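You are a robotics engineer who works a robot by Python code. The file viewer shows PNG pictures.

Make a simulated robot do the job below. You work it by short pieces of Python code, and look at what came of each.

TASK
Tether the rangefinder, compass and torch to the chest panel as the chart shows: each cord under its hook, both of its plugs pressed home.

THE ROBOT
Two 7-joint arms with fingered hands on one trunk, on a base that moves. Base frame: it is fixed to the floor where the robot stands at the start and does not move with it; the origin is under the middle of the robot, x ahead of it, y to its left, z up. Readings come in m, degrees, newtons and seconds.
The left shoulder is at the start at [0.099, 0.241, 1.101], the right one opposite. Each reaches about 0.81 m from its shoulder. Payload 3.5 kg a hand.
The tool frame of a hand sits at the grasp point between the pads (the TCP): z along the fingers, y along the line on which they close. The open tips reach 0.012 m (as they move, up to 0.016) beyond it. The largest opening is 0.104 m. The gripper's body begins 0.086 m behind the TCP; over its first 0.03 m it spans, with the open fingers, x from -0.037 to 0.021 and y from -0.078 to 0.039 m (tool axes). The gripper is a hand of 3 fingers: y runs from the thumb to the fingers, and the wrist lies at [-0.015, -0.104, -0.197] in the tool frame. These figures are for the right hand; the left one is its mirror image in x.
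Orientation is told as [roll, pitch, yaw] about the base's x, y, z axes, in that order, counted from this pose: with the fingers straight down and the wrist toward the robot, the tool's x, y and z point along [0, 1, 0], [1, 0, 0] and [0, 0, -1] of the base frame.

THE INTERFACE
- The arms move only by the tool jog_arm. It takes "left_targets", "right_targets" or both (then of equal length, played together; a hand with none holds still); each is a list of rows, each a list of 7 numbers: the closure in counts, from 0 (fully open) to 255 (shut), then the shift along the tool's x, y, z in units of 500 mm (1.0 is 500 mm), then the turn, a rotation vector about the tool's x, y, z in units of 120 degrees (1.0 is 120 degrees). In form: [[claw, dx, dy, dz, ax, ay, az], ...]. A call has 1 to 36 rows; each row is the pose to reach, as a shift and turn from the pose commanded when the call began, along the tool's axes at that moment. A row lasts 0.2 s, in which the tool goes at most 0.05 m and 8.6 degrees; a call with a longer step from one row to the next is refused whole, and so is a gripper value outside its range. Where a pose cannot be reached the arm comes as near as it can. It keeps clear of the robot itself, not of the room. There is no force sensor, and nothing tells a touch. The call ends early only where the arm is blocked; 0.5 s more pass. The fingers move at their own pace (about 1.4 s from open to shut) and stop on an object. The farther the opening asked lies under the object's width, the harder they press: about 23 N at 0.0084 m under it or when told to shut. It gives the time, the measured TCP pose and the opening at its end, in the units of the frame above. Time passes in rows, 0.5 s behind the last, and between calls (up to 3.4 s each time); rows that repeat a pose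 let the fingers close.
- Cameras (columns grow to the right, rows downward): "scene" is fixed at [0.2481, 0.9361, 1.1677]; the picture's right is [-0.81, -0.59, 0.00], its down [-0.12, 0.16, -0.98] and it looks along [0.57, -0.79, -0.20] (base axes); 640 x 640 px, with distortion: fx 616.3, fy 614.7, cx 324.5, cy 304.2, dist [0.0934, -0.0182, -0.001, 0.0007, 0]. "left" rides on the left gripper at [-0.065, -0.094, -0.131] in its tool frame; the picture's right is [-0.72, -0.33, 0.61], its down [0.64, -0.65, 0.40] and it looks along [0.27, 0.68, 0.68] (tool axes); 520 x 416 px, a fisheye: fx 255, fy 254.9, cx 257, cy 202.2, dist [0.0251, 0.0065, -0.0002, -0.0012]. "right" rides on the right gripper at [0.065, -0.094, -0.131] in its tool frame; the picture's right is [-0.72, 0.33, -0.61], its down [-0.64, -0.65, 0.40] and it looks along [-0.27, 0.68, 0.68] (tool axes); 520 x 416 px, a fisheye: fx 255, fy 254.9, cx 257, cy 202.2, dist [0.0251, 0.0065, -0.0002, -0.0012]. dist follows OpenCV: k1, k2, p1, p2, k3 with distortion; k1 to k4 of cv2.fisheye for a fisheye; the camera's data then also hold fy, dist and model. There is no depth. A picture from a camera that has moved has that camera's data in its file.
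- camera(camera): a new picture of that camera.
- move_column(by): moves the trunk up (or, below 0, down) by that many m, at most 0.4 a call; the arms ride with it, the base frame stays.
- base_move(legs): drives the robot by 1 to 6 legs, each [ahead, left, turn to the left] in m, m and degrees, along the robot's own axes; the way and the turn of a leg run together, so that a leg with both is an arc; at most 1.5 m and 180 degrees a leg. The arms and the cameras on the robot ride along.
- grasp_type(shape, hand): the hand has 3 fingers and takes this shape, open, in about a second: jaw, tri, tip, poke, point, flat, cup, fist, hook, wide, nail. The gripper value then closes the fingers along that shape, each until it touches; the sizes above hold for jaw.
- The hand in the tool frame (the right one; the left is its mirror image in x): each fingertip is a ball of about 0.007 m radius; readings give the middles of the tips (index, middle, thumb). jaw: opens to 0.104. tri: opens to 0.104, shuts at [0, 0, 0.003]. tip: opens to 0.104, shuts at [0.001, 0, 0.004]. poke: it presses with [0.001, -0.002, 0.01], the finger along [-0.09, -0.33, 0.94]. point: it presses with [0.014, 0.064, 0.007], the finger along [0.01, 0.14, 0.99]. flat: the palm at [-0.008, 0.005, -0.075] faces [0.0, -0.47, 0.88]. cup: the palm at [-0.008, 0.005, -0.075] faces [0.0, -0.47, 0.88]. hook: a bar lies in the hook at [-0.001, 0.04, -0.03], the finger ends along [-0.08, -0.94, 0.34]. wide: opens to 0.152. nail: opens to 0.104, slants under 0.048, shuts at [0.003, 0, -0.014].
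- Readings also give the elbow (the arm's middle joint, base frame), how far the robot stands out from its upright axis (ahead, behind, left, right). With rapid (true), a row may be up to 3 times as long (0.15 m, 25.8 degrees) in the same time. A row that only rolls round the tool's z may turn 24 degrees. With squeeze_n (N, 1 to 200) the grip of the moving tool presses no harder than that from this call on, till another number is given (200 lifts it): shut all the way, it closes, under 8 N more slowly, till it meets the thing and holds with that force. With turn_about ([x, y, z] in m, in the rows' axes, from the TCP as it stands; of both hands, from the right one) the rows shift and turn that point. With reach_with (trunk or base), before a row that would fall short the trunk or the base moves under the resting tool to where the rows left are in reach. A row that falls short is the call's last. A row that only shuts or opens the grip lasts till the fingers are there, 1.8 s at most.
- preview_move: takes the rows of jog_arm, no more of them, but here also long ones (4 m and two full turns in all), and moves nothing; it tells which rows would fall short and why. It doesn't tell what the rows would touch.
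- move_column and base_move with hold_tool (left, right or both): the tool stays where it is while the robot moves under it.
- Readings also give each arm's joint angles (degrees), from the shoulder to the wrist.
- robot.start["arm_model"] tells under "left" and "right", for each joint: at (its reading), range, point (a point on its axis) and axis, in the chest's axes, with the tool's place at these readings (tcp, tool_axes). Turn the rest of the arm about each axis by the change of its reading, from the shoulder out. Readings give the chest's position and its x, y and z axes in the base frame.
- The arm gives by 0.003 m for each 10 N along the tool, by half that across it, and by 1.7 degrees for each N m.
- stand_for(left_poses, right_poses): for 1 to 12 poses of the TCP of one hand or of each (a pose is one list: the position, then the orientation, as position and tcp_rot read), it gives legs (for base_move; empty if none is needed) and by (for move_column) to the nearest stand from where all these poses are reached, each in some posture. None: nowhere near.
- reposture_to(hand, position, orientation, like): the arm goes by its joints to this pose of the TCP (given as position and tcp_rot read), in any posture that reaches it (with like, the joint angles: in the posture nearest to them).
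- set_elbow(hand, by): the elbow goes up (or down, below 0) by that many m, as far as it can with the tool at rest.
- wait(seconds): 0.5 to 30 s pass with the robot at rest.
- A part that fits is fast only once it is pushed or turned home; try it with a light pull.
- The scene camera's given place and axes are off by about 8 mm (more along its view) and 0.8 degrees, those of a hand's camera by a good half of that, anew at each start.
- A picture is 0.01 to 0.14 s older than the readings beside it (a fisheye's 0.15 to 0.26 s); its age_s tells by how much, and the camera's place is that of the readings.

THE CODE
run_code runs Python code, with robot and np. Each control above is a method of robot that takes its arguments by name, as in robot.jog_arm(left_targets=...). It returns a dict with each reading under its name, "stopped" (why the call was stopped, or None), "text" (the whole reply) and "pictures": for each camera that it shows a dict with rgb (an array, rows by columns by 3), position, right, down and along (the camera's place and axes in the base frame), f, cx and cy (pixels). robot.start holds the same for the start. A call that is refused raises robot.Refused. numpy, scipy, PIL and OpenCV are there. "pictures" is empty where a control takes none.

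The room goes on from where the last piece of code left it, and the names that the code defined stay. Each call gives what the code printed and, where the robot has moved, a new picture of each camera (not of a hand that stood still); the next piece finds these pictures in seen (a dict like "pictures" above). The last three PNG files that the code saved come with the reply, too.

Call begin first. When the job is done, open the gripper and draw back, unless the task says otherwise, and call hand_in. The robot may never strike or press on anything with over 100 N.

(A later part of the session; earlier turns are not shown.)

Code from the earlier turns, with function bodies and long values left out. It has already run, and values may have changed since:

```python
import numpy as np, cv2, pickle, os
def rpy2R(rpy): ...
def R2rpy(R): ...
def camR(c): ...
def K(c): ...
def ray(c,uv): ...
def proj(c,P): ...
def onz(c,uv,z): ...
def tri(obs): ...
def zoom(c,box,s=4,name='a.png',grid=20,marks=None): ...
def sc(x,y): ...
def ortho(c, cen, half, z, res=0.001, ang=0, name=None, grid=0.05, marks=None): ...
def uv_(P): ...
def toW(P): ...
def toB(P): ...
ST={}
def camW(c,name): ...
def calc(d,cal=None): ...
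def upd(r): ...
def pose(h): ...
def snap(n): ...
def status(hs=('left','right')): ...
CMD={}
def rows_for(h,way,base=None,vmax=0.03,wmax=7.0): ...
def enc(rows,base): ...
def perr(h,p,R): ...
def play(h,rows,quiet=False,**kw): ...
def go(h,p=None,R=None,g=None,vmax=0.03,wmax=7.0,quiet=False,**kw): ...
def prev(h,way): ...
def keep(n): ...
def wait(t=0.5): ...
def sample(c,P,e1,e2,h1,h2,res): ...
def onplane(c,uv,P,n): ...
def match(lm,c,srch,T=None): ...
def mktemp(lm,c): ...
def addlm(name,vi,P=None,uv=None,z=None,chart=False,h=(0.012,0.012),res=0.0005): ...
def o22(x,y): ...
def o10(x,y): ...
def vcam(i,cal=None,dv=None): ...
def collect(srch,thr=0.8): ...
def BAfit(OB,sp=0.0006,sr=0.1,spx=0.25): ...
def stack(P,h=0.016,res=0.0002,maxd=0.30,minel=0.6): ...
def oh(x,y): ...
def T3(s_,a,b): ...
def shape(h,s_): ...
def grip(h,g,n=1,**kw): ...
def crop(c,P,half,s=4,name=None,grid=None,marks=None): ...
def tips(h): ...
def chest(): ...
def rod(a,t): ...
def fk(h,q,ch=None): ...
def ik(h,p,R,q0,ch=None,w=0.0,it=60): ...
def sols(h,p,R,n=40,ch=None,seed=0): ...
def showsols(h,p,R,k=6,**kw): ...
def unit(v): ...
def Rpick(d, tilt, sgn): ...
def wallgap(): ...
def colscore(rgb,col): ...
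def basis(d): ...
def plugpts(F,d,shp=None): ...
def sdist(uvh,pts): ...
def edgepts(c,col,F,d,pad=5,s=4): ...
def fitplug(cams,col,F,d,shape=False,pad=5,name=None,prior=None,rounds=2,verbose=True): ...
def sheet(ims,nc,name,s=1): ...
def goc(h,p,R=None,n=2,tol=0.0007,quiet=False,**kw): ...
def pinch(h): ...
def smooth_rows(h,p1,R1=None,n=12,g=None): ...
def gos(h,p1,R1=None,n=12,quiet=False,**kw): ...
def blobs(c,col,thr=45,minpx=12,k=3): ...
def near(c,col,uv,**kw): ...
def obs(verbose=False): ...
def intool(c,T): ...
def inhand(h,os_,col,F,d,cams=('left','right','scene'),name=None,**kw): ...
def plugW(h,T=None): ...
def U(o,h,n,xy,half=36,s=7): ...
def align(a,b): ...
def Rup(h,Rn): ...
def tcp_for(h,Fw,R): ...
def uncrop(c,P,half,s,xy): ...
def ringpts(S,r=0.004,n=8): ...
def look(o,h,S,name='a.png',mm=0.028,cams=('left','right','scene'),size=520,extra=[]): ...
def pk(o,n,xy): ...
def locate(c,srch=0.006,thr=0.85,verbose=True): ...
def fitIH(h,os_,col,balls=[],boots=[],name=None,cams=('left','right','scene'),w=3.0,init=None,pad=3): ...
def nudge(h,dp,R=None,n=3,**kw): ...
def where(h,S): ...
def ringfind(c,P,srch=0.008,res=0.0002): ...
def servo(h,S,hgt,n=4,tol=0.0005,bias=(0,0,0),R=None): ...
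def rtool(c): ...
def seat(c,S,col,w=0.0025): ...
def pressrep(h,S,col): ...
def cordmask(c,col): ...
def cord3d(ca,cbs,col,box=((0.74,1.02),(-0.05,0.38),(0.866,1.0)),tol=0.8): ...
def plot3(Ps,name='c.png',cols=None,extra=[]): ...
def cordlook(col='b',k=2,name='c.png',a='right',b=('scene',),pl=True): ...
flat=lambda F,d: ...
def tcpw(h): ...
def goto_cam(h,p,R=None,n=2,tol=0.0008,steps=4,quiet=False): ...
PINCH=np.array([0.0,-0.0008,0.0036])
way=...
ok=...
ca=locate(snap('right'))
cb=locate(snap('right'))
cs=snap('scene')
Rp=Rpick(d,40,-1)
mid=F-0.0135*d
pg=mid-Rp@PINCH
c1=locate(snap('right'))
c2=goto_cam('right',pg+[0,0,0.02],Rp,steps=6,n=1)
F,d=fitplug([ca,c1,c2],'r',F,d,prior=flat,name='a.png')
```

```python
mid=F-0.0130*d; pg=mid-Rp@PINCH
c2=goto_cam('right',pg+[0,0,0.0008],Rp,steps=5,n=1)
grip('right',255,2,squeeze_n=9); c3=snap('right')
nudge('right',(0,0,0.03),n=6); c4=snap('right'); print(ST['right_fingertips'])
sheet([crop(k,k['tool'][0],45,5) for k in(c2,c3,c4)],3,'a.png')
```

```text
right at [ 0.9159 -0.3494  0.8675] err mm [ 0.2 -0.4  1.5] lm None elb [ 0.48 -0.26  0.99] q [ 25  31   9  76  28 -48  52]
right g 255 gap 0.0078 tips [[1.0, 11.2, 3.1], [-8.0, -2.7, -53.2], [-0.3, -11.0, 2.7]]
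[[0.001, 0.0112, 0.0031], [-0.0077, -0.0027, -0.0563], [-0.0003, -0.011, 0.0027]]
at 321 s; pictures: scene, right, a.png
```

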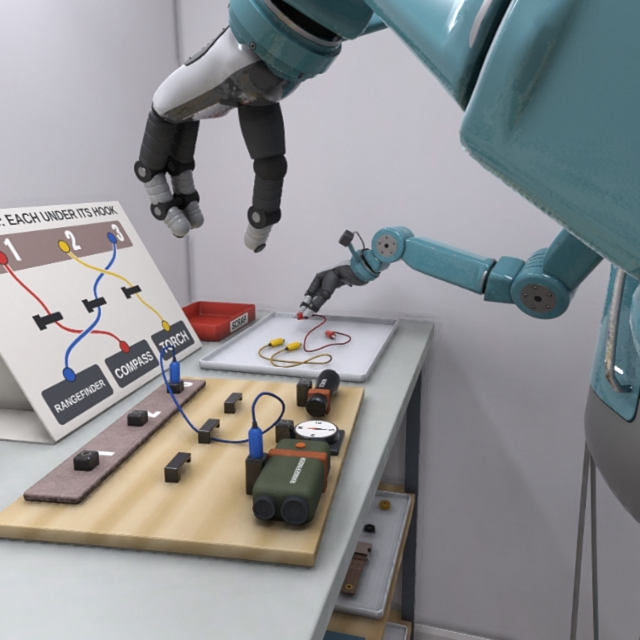

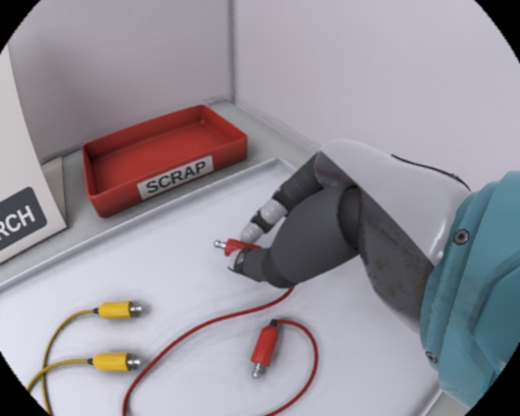

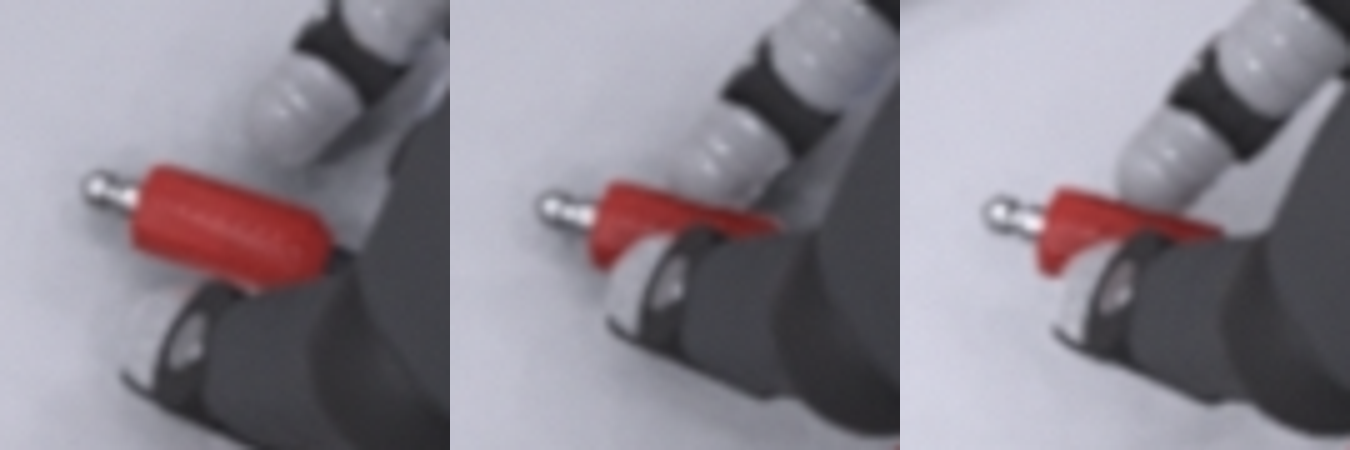

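```python
gos('right',(0.89,-0.33,1.08),n=12); print(ST['right_fingertips'],wallgap())
c5=snap('right')
r=upd(robot.move_column(by=0.27)); CMD.clear(); status(); print(ST['right_fingertips'])
c6=snap('right'); cs=snap('scene')
sheet([crop(k,k['tool'][0],45,5) for k in(c4,c5,c6)],3,'a.png'); zoom(cs,(220,0,440,380),3,'b.png',None)
```

```text
right at [ 0.8911 -0.3296  1.0813] err mm [1.1 0.4 1.3] deg [0.1 0.1 0.4] gap 0.0073 elb [ 0.51 -0.3   1.04] q [ 36  40  11 101  31 -84  63]
[[0.001, 0.0112, 0.0031], [-0.0077, -0.0027, -0.0563], [-0.0003, -0.011, 0.0027]] 0.1295692062516845
left [0.759 0.38  1.4  ] rpy [-14.8  -9.9 -10.2] gap 0.0432 tri elb [0.475 0.632 1.41 ] q [50.1, 60.1, -24.5, 123.6, 69.1, -79.2, 41.5]
right [ 0.8909 -0.3296  1.3501] rpy [ 39.9   0.1 -53.7] gap 0.0001 tip elb [ 0.51  -0.274  1.314] q [38.5, 32.7, 10.9, 91.7, 24.0, -82.7, 55.3]
t 328.2 base [0.312  0.1366] -0.2 chest [0.3132 0.1367 1.4941] travel [-0.589, 0.165]
[[0.001, 0.0047, 0.0033], [-0.0081, -0.0022, -0.0584], [-0.0008, -0.0058, 0.0034]]
at 328 s; pictures: scene, right, left, a.png, b.png
```

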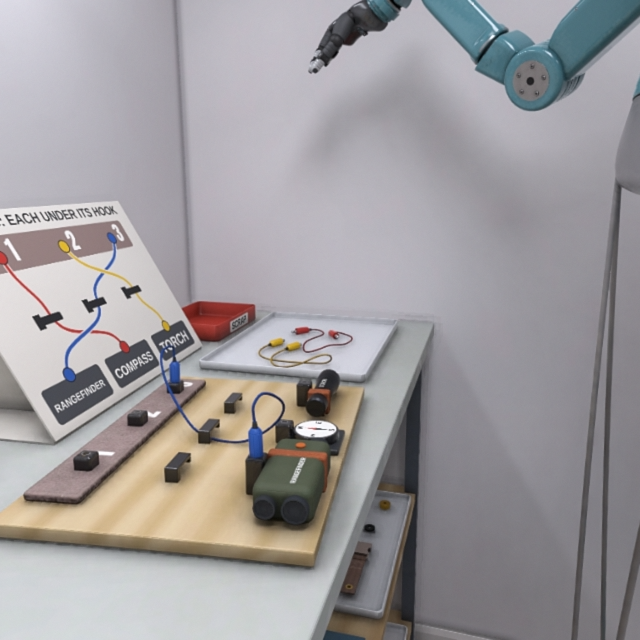

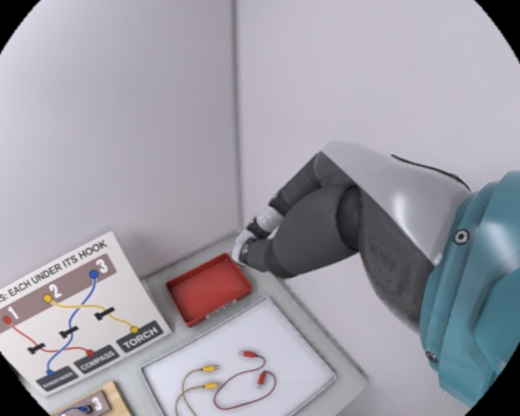

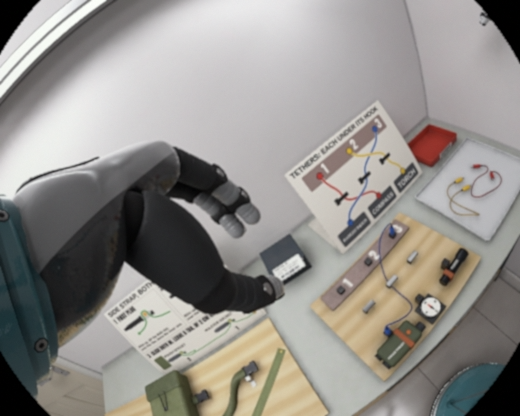

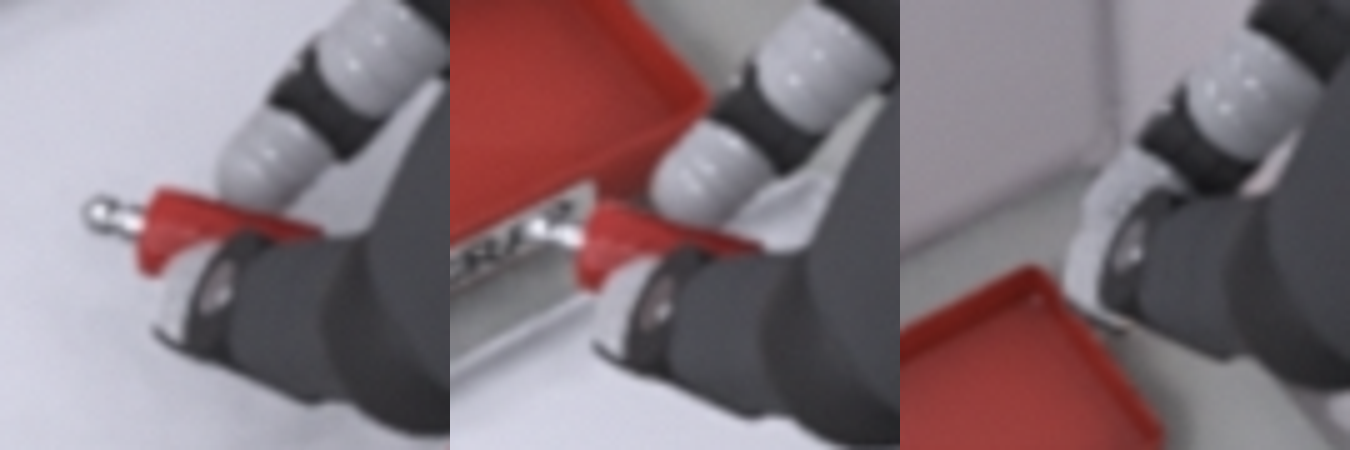

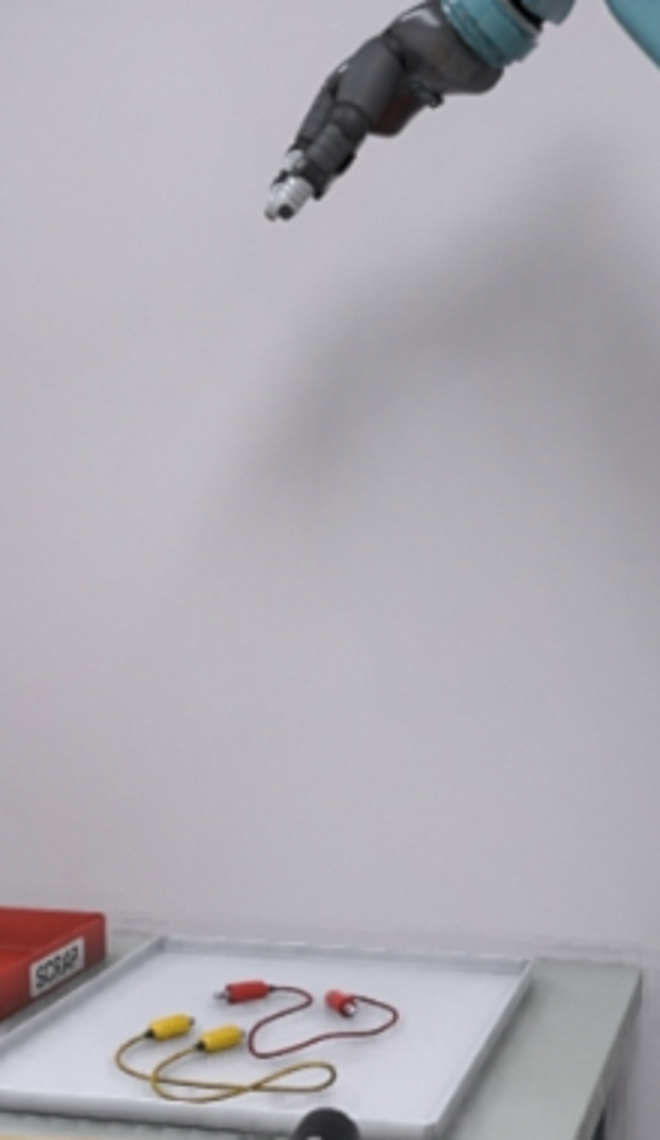

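```python
shape('right','jaw'); grip('right',170,1)
r=upd(robot.move_column(by=-0.28)); CMD.clear()
gos('right',(0.86,-0.36,0.98),rpy2R((0,0,0)),n=10); print(wallgap())
ca=locate(snap('right'))
gos('right',(0.90,-0.36,0.95),rpy2R((0,0,-45)),n=8)
cb=locate(snap('right')); cs=snap('scene')
ortho(ca,(0.87,-0.28),(0.16,0.2),0.862,0.0004,0,'a.png',0.05)
ortho(cb,(0.87,-0.28),(0.16,0.2),0.862,0.0004,0,'b.png',0.05)
```

```text
right g 170 gap 0.0355 tips [[6.2, 24.2, 3.6], [-10.6, 23.2, 3.2], [-0.4, -23.8, 2.4]]
right at [ 0.8598 -0.3609  0.981 ] err mm [-0.2 -0.9  1. ] deg [ 0.  -0.  -0.4] gap 0.0359 elb [ 0.51 -0.32  1.05] q [ 40  45   4  84  46 -85  -7]
0.1194761644948863
locate right 1 shift mm [-0.7  0.8 -0.5] deg [ 0.01 -0.1  -0.06] rms 0.1
right at [ 0.8989 -0.3606  0.9518] err mm [-1.1 -0.6  1.8] deg [ 0.1 -0.1 -0.3] gap 0.0359 elb [ 0.56 -0.27  1.04] q [ 47  34  -5  78   9 -89  37]
no landmarks
at 341 s; pictures: scene, right, left, a.png, b.png
```

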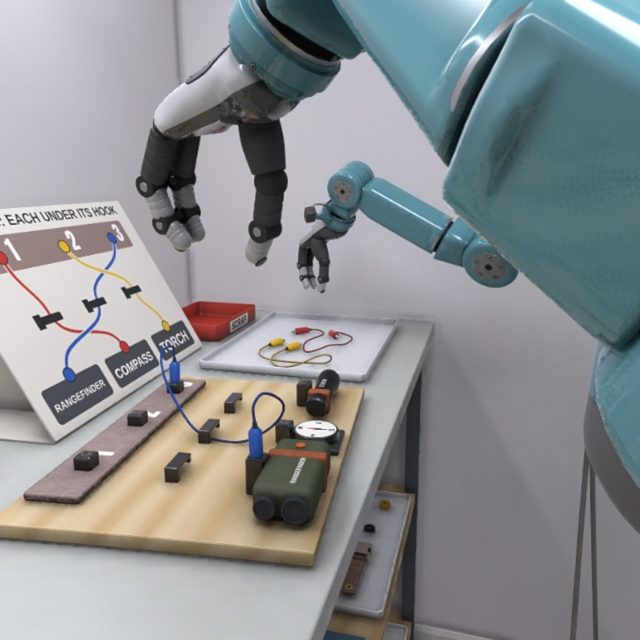

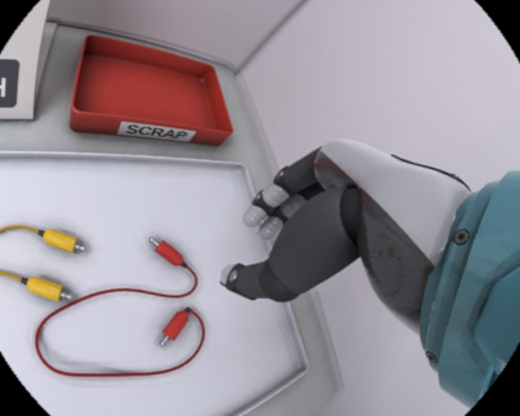

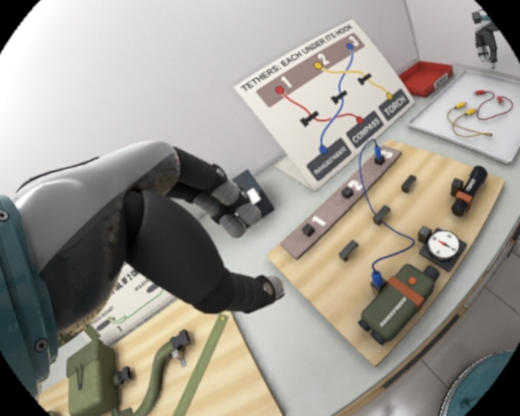

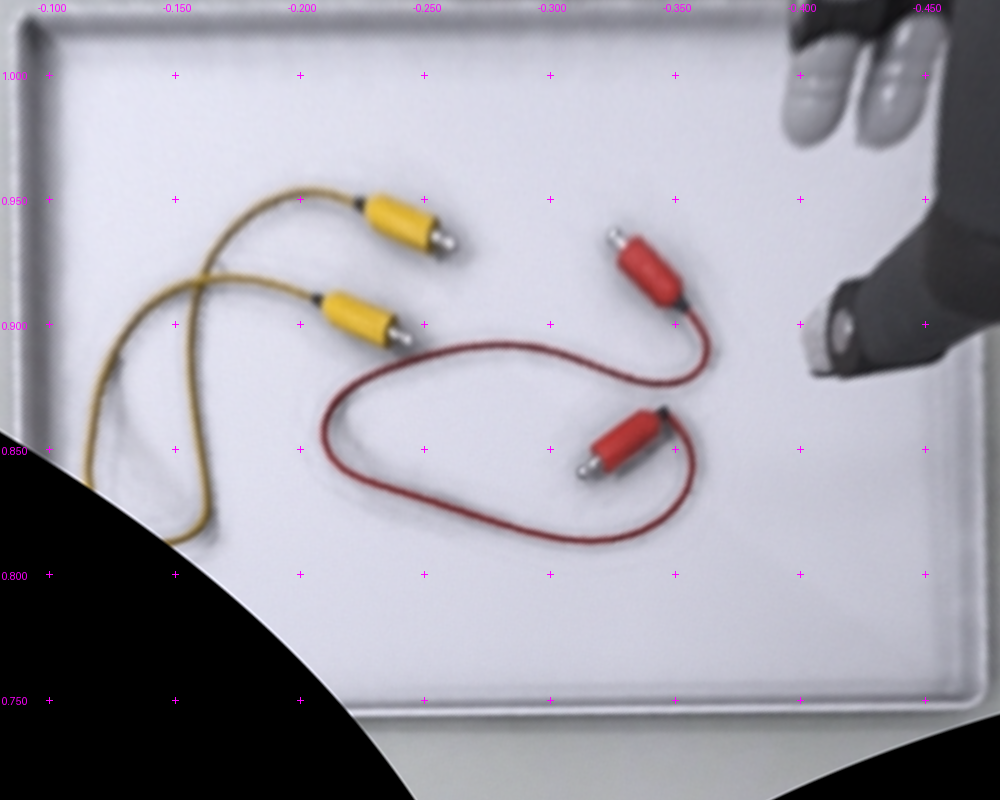

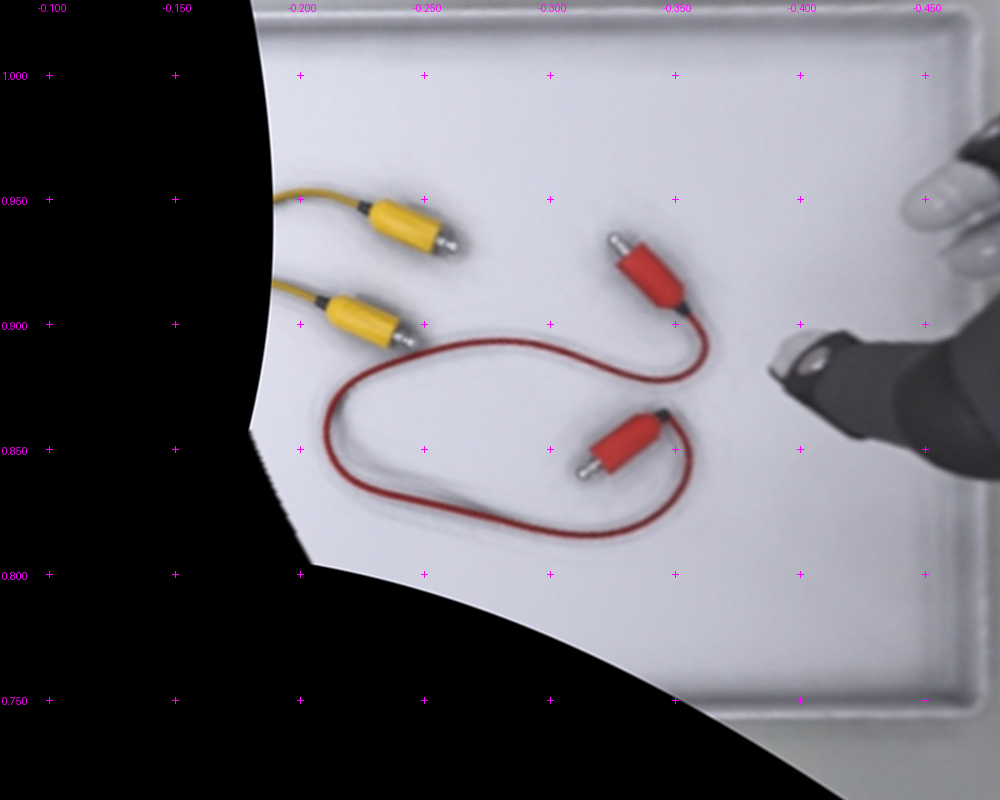

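```python
F,d=fitplug([ca,cb],'r',(0.929,-0.331,0.8625),(0.7,0.71,0),prior=flat)
Rv=Rpick(d,0,-1); yw=R2rpy(Rv)[2]; Rv=rpy2R((0,-3,yw)); print(yw)
pg=F-0.0098*d-Rv@np.array([0,0,0.0033])
grip('right',192,1)
c1=goto_cam('right',pg+[0,0,0.015],Rv,steps=8,n=1)
F,d=fitplug([ca,cb,c1],'r',F,d,prior=flat); pg=F-0.0098*d-Rv@np.array([0,0,0.0033])
for dz in(0.004,0.001,-0.001,-0.0025):
    gos('right',pg+[0,0,dz],n=2,quiet=True); c2=snap('right'); print(dz,np.round((pose('right')[0]-pg)*1000,1),np.round((rtool(c2)[0]-pg)*1000,1),np.round(np.array(ST['right_fingertips'])*1000,1).tolist(),near(c2,'r',(245,245),k=5))
sheet([crop(k,k['tool'][0],45,6) for k in(c1,c2)],2,'a.png')
```

```text
plug r F [ 0.9289 -0.3313  0.8626] d [ 0.722  0.692 -0.001] mid [ 0.9198 -0.3399  0.8626] n 2 med [0.35 0.29] 
-46.19389284786174
right g 192 gap 0.0264 tips [[6.1, 19.7, 3.8], [-10.9, 19.4, 4.0], [-0.6, -20.0, 2.7]]
right at [ 0.9223 -0.3391  0.8813] err mm [ 0.6 -1.2  0.4] lm None elb [ 0.56 -0.24  1.02] q [ 44  28  -8  70   2 -77  43]
plug r F [ 0.9292 -0.332   0.8628] d [ 0.748  0.664 -0.002] mid [ 0.9198 -0.3403  0.8628] n 3 med [0.3  0.57 0.75] 
0.004 [ 1.4 -1.8  4. ] [ 1.1 -1.6  4.7] [[6.1, 19.7, 3.8], [-10.9, 19.4, 4.0], [0.7, -20.6, 3.2]] [237.7521 249.7906]
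0.001 [ 2.  -1.8  1.9] [ 0.7 -2.2  1.1] [[6.1, 19.7, 3.8], [-10.9, 19.4, 4.0], [0.7, -20.6, 3.2]] [240.0639 249.4423]
-0.001 [ 0.2 -0.6  1.7] [-0.4  0.3 -0. ] [[6.1, 19.7, 3.8], [-10.9, 19.4, 4.0], [0.1, -19.6, 1.3]] [242.527  248.1469]
-0.0025 [ 0.6 -0.8  2. ] [-0.   0.2  0.3] [[6.1, 19.7, 3.8], [-10.9, 19.4, 4.0], [0.0, -19.9, 2.4]] [242.1368 248.4338]
at 348 s; pictures: scene, right, a.png
```

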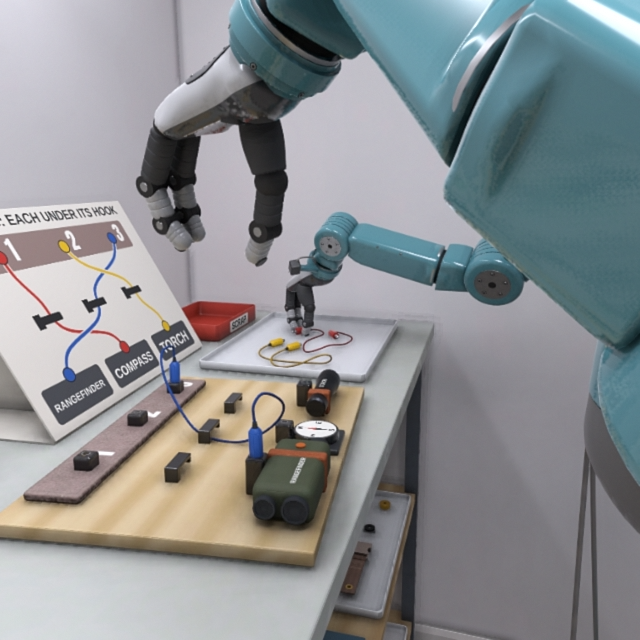

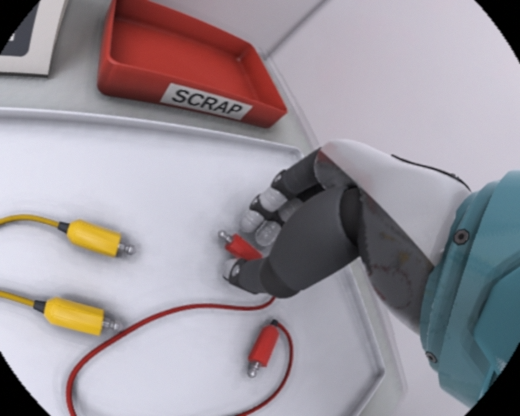

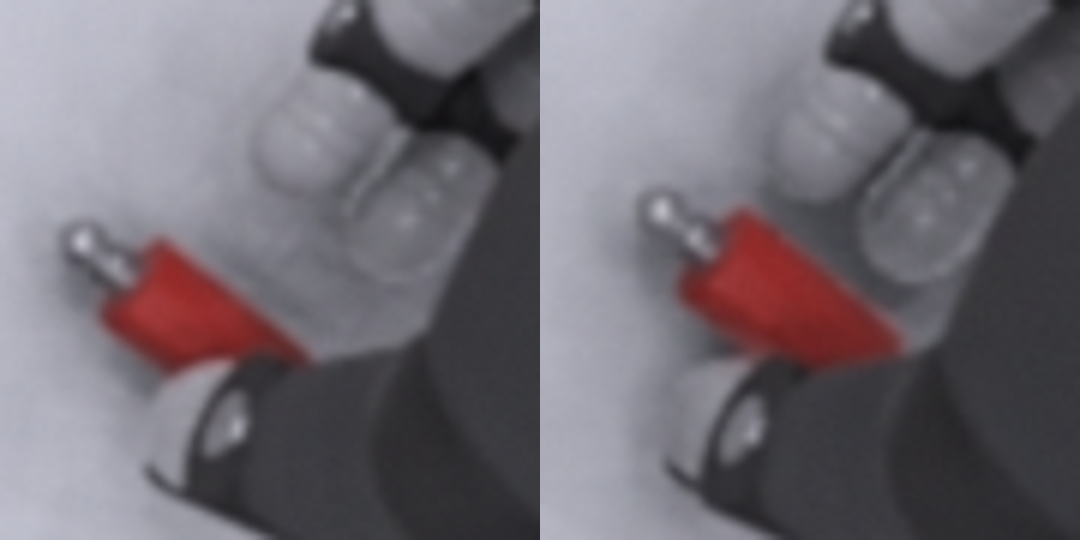

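```python
nudge('right',(0,0,0.0008),n=1)
grip('right',255,2,squeeze_n=10); c3=snap('right')
nudge('right',(0,0,0.04),n=8); c4=snap('right'); print(ST['right_fingertips'])
wait(3); c5=snap('right'); print(ST['right_fingertips'])
wait(3); c6=snap('right'); print(ST['right_fingertips'])
sheet([zoom(k,(205,205,285,285),5,None,10) for k in(c3,c4,c5,c6)],4,'a.png')
```

```text
right g 255 gap 0.0066 tips [[6.2, 9.1, 3.8], [-10.7, 8.8, 4.5], [-0.1, -13.4, 3.5]]
[[0.0067, 0.0081, 0.004], [-0.0107, 0.0088, 0.0045], [-0.0006, -0.0147, 0.0033]]
[[0.0067, 0.0081, 0.004], [-0.0107, 0.0088, 0.0045], [-0.0003, -0.0142, 0.0029]]
[[0.0073, 0.0087, 0.0042], [-0.0107, 0.0088, 0.0045], [0.0013, -0.0136, 0.0043]]
at 358 s; pictures: scene, right, a.png
```

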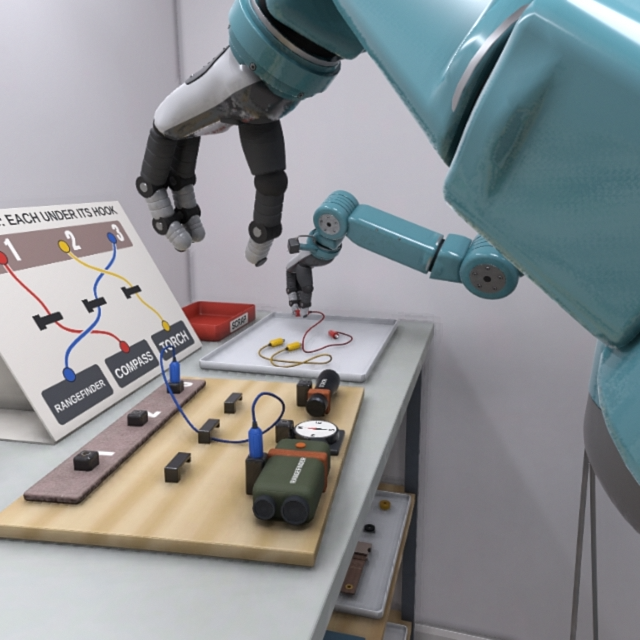

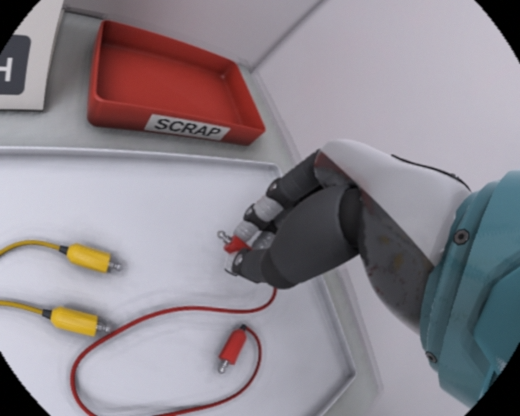

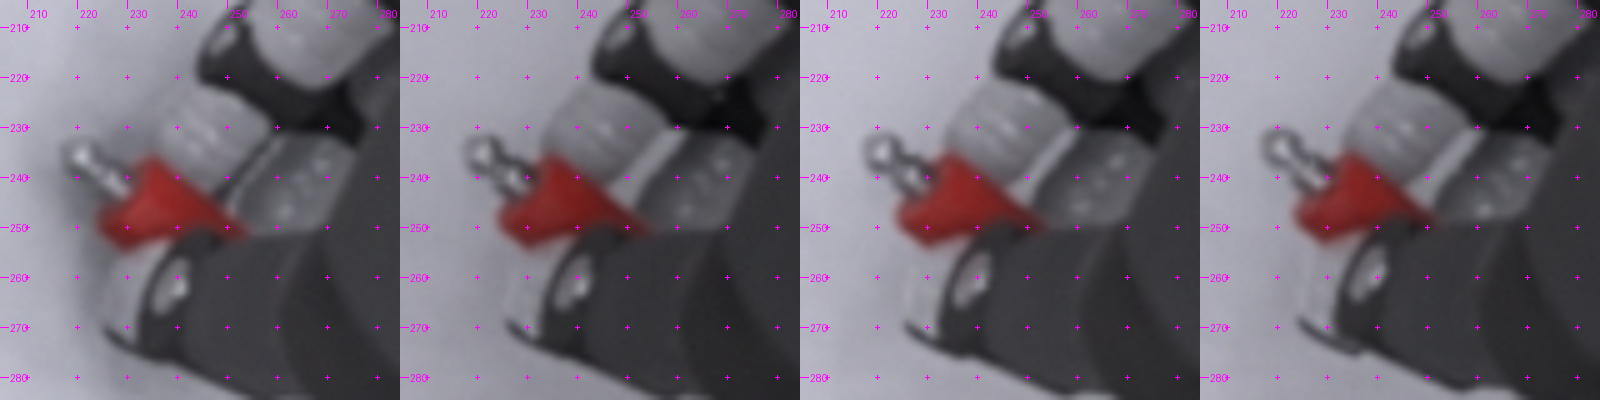

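```python
gos('right',(0.88,-0.33,1.08),rpy2R((0,-15,-20)),n=12); print(ST['right_fingertips'],wallgap())
c1=snap('right')
r=upd(robot.move_column(by=0.14)); CMD.clear(); c2=snap('right'); print(ST['right_fingertips'])
r=upd(robot.move_column(by=0.13)); CMD.clear(); c3=snap('right'); print(ST['right_fingertips']); status()
cs=snap('scene')
sheet([zoom(k,(205,205,285,285),5,None,10) for k in(c6,c1,c2,c3)],4,'a.png'); zoom(cs,(220,0,440,380),3,'b.png',None)
```

```text
right at [ 0.8821 -0.3309  1.083 ] err mm [ 2.1 -0.9  3. ] deg [ 0.2  0.  -0.2] gap 0.0063 elb [ 0.53 -0.31  1.05] q [ 44  43   1 102  26 -90  21]
[[0.0053, 0.0084, 0.0044], [-0.0107, 0.0088, 0.0045], [-0.0007, -0.0147, 0.0033]] 0.15747616449488633
[[0.0053, 0.0084, 0.0044], [-0.0107, 0.0088, 0.0045], [-0.0007, -0.0147, 0.0033]]
[[0.0053, 0.0084, 0.0044], [-0.0107, 0.0088, 0.0045], [-0.0007, -0.0147, 0.0033]]
left [0.7613 0.38   1.3896] rpy [-14.7  -9.8 -10. ] gap 0.0432 tri elb [0.478 0.632 1.394] q [49.1, 59.1, -23.1, 123.7, 68.6, -80.2, 41.0]
right [ 0.8805 -0.3311  1.3494] rpy [  0.3 -15.2 -20.5] gap 0.0063 jaw elb [ 0.522 -0.287  1.33 ] q [44.5, 37.2, -1.0, 92.4, 21.3, -85.8, 16.5]
t 365.3 base [0.312  0.1366] -0.2 chest [0.3138 0.1367 1.4834] travel [-0.579, 0.175]
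at 366 s; pictures: scene, right, left, a.png, b.png
```

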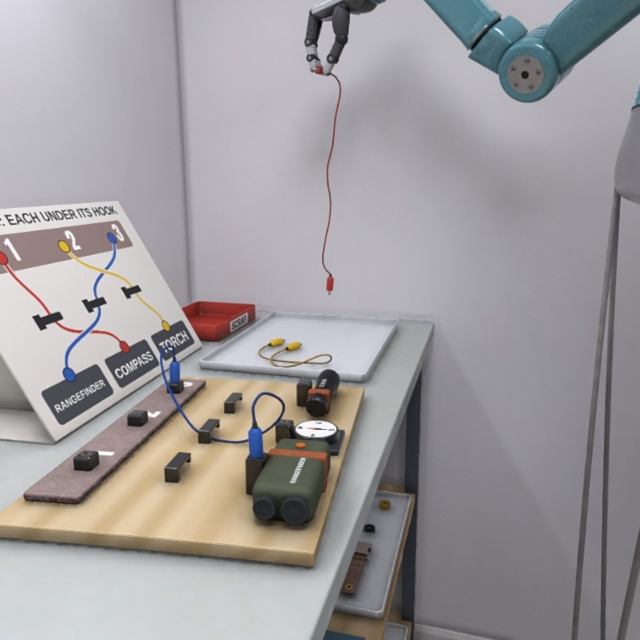

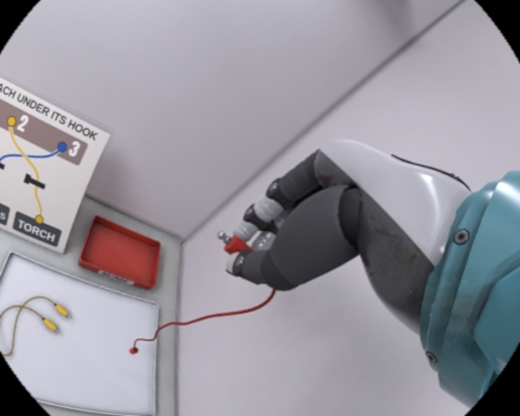

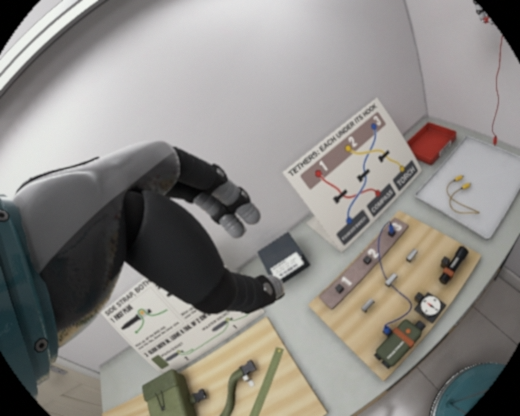

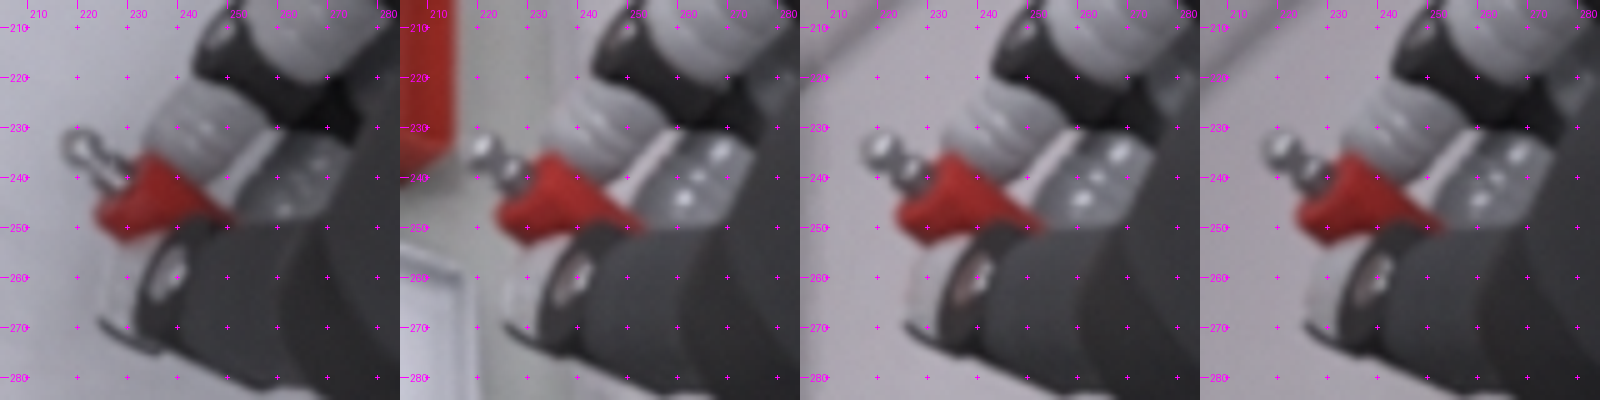

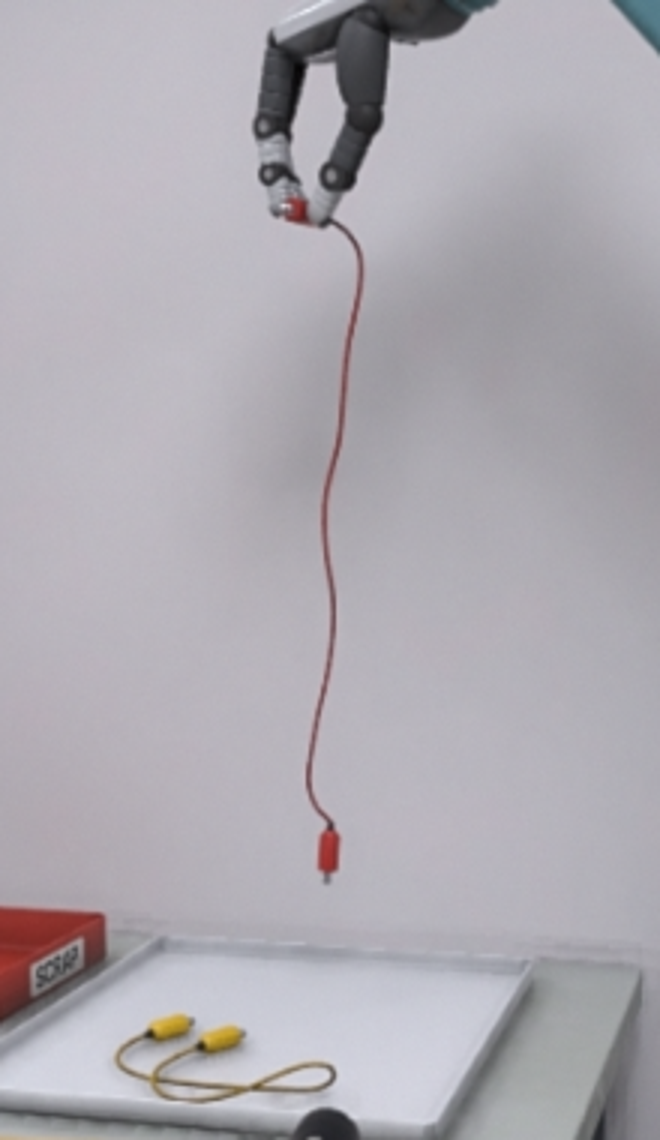

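```python
gos('right',(0.88,-0.30,1.42),n=8)
gos('right',(0.88,0.06,1.425),rpy2R((0,-15,-10)),n=30); print(ST['right_fingertips'])
gos('left',(0.80,0.28,1.10),rpy2R((-20,0,0)),n=12)
wait(1.0)
cs0=snap('scene'); cl0=locate(snap('left'))
print(blobs(cs0,'r',k=5,thr=50),blobs(cl0,'r',k=5,thr=50))
```

```text
right at [ 0.8792 -0.2997  1.4209] err mm [-0.8  0.3  0.9] deg [-0.1  0.6  0.1] gap 0.0056 elb [ 0.56 -0.27  1.37] q [ 57  35  -6  93  20 -97  18]
right at [0.8793 0.0606 1.4246] err mm [-0.7  0.6 -0.4] deg [-0.2  0.2 -0.2] gap 0.0055 elb [ 0.63 -0.14  1.44] q [  79   12  -54   92   24 -105   58]
[[0.0053, 0.0084, 0.0044], [-0.0107, 0.0088, 0.0045], [-0.0007, -0.0147, 0.0033]]
left at [0.8004 0.279  1.0998] err mm [ 0.4 -1.  -0.2] deg [ 0.2 -0.1 -0.2] gap 0.0432 elb [0.47 0.53 1.26] q [ 28  34 -42 100  30 -58  50]
locate left 17 shift mm [-0.5 -1.  -0.6] deg [-0.01  0.   -0.04] rms 0.37
[(array([  2.6849, 258.137 ]), np.int32(73)), (array([265.4776, 283.2289]), np.int32(201)), (array([213.7638, 316.2236]), np.int32(1592)), (array([123.9385, 346.0923]), np.int32(65))] [(array([440.0087,  83.078 ]), np.int32(1602)), (array([263.1772,  72.5443]), np.int32(79)), (array([351.5556, 121.4444]), np.int32(45)), (array([435.5568, 143.267 ]), np.int32(176))]
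at 381 s; pictures: scene, right, left
```

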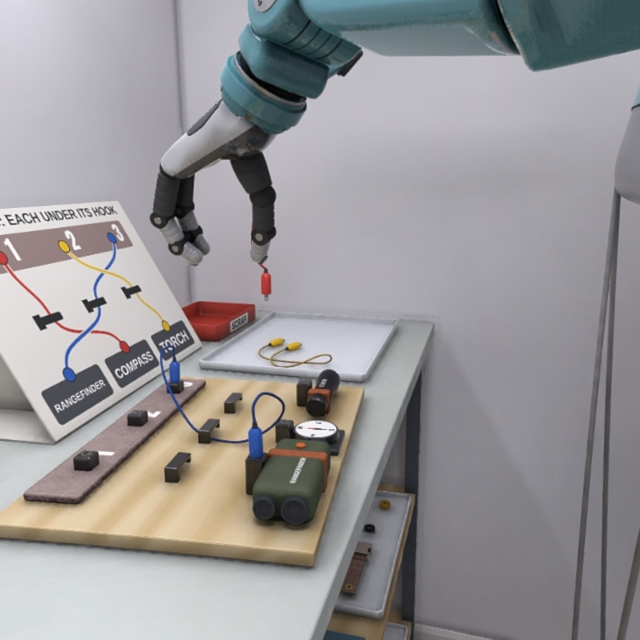

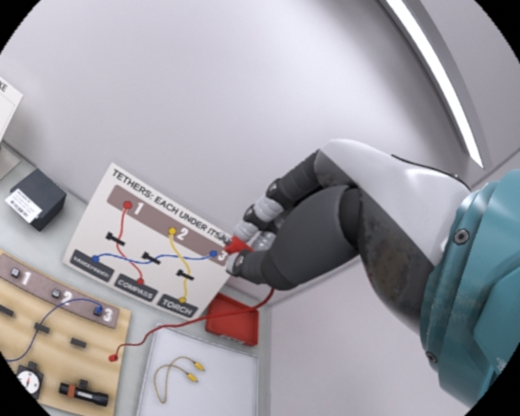

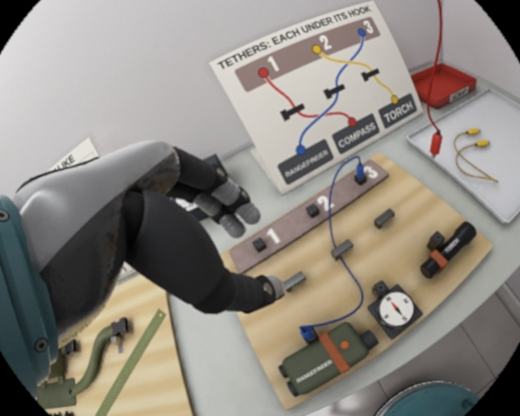

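```python
Pm,e=tri([(cs0,(265.5,283.2)),(cl0,(435.6,143.3))]); print(Pm,e)
vert=lambda F,d:d[:2]/0.1
F,d=fitplug([cs0,cl0],'r',Pm+[0,0,-0.0135],(0,0,-1),prior=vert)
RL=rpy2R((-22,0,-10)); TRI=np.array([0,0.001,0.0035])
tg=F-0.0150*d-RL@TRI
gos('left',tg+[0.007,0.045,0.0],RL,n=12)
cl2=locate(snap('left')); cs=snap('scene')
F,d=fitplug([cs,cl0,cl2],'r',F,d,prior=vert,name='a.png')
tg=F-0.0150*d-RL@TRI
cl3=goto_cam('left',tg,RL,steps=8)
grip('left',190,1)
cl3=locate(snap('left')); cs3=snap('scene')
F2,d2=fitplug([cs3,cl3],'r',F,d,prior=vert)
T=rtool(cl3); tp=T[0]+np.array(ST['left_fingertips'])@T[1].T; print('tips',(tp-F2)*1000)
sheet([crop(cl3,T[0],45,6,marks=list(tp)+[F2]),crop(cs3,T[0],45,6,marks=list(tp)+[F2])],2,'b.png')
```

```text
[0.854  0.035  1.0251] [ 0.1  0.  -0.1 -0.1]
plug r F [0.8546 0.034  1.0119] d [ 0.017 -0.026 -1.   ] mid [0.8544 0.0344 1.0243] n 2 med [0.08 0.34] 
left at [0.8631 0.0825 1.0316] err mm [2.5 1.6 1.5] deg [ 0.1 -0.2 -0.2] gap 0.0432 elb [0.55 0.35 1.28] q [ 44  -2 -52  48  30 -38  37]
locate left 10 shift mm [-1.2  0.2 -0.2] deg [-0.08 -0.07 -0.04] rms 0.47
plug r F [0.8552 0.0332 1.0106] d [-0.001  0.008 -1.   ] mid [0.8553 0.0331 1.0231] n 3 med [0.57 0.34 0.21] 
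left at [0.855  0.0346 1.0293] err mm [0.5 0.  0.4] lm 7 elb [0.57 0.32 1.31] q [ 53  -7 -75  39  38 -31  53]
left g 190 gap 0.0255 tips [[-8.8, 19.6, 4.1], [9.5, 20.3, 4.3], [-0.2, -20.7, 3.2]]
locate left 7 shift mm [-0.2 -0.3 -0.5] deg [-0.01 -0.08 -0.03] rms 0.47
plug r F [0.8546 0.0342 1.0114] d [-0.015  0.038 -0.999] mid [0.8548 0.0337 1.0239] n 2 med [0.18 0.39] 
tips [[ 17.4173 -13.4033  17.6329]
 [ 21.0868   3.1095  10.6128]
 [-20.7942   1.8491  15.1616]]
at 388 s; pictures: scene, left, a.png, b.png
```

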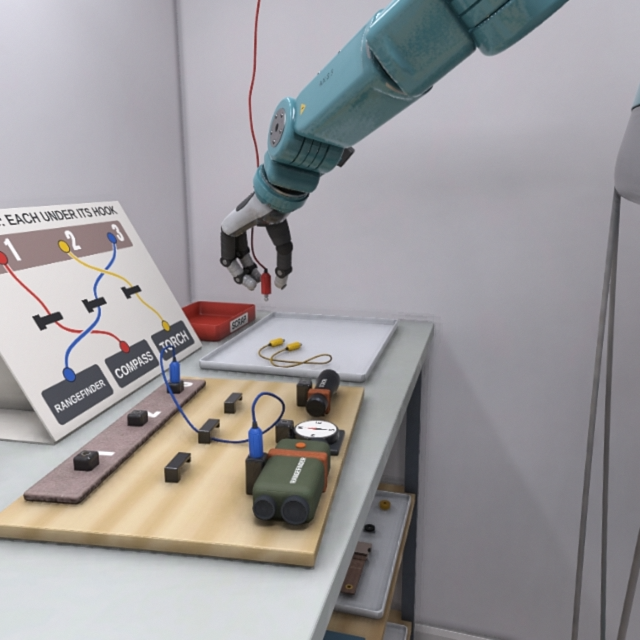

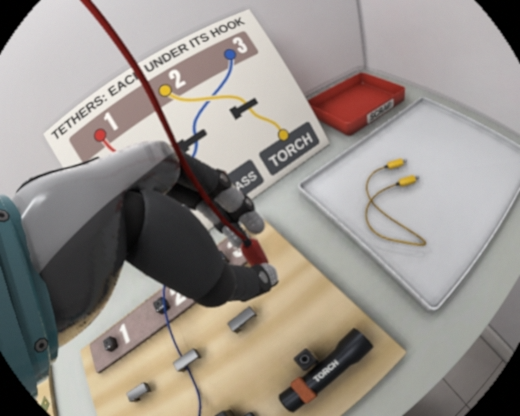

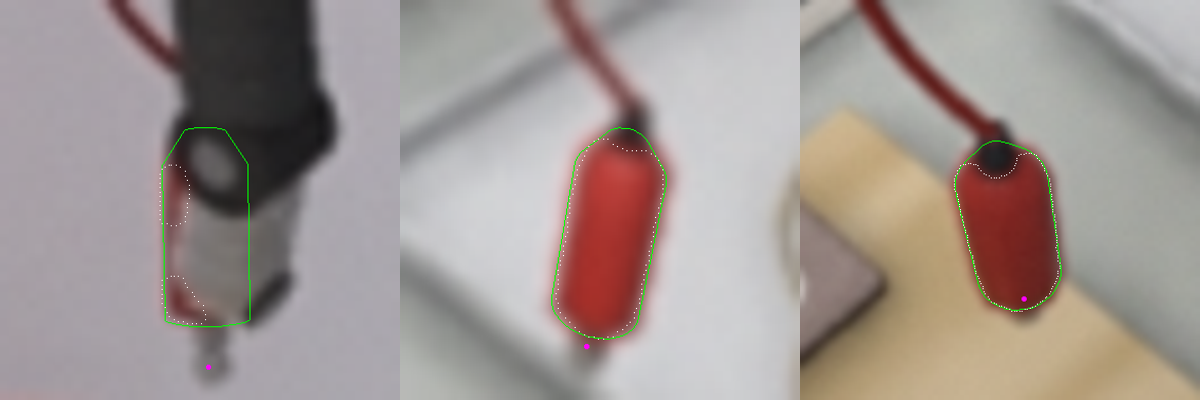

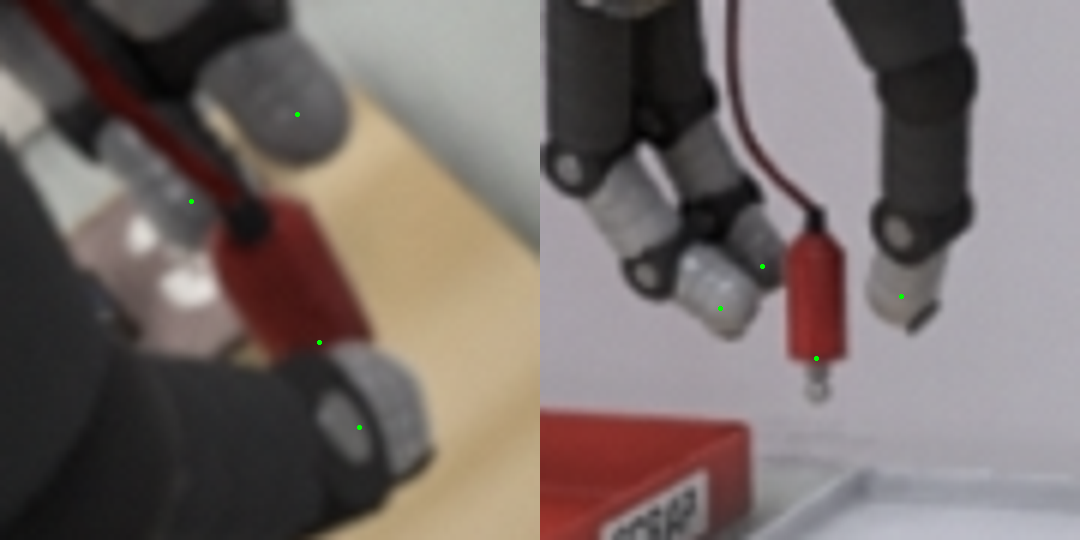

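```python
nudge('left',(0.0003,0.0016,0.0003),n=2)
grip('left',255,2,squeeze_n=6)
cl4=snap('left'); cs4=snap('scene')
grip('left',255,2,squeeze_n=9); wait(0.5); print(ST['left_fingertips'])
cl5=snap('left'); cs5=snap('scene')
sheet([crop(c,pose('left')[0],45,5) for c in(cl4,cs4,cl5,cs5)],4,'a.png')
```

```text
left g 255 gap 0.0024 tips [[-10.0, 5.9, 4.6], [9.2, 9.8, 4.7], [1.5, -12.2, 3.0]]
left g 255 gap 0.0 tips [[-9.0, 4.3, 4.6], [9.4, 10.2, 4.7], [0.8, -10.8, 3.0]]
[[-0.0091, 0.0041, 0.0039], [0.0093, 0.0098, 0.0039], [0.0008, -0.0108, 0.003]]
at 391 s; pictures: scene, left, a.png
```

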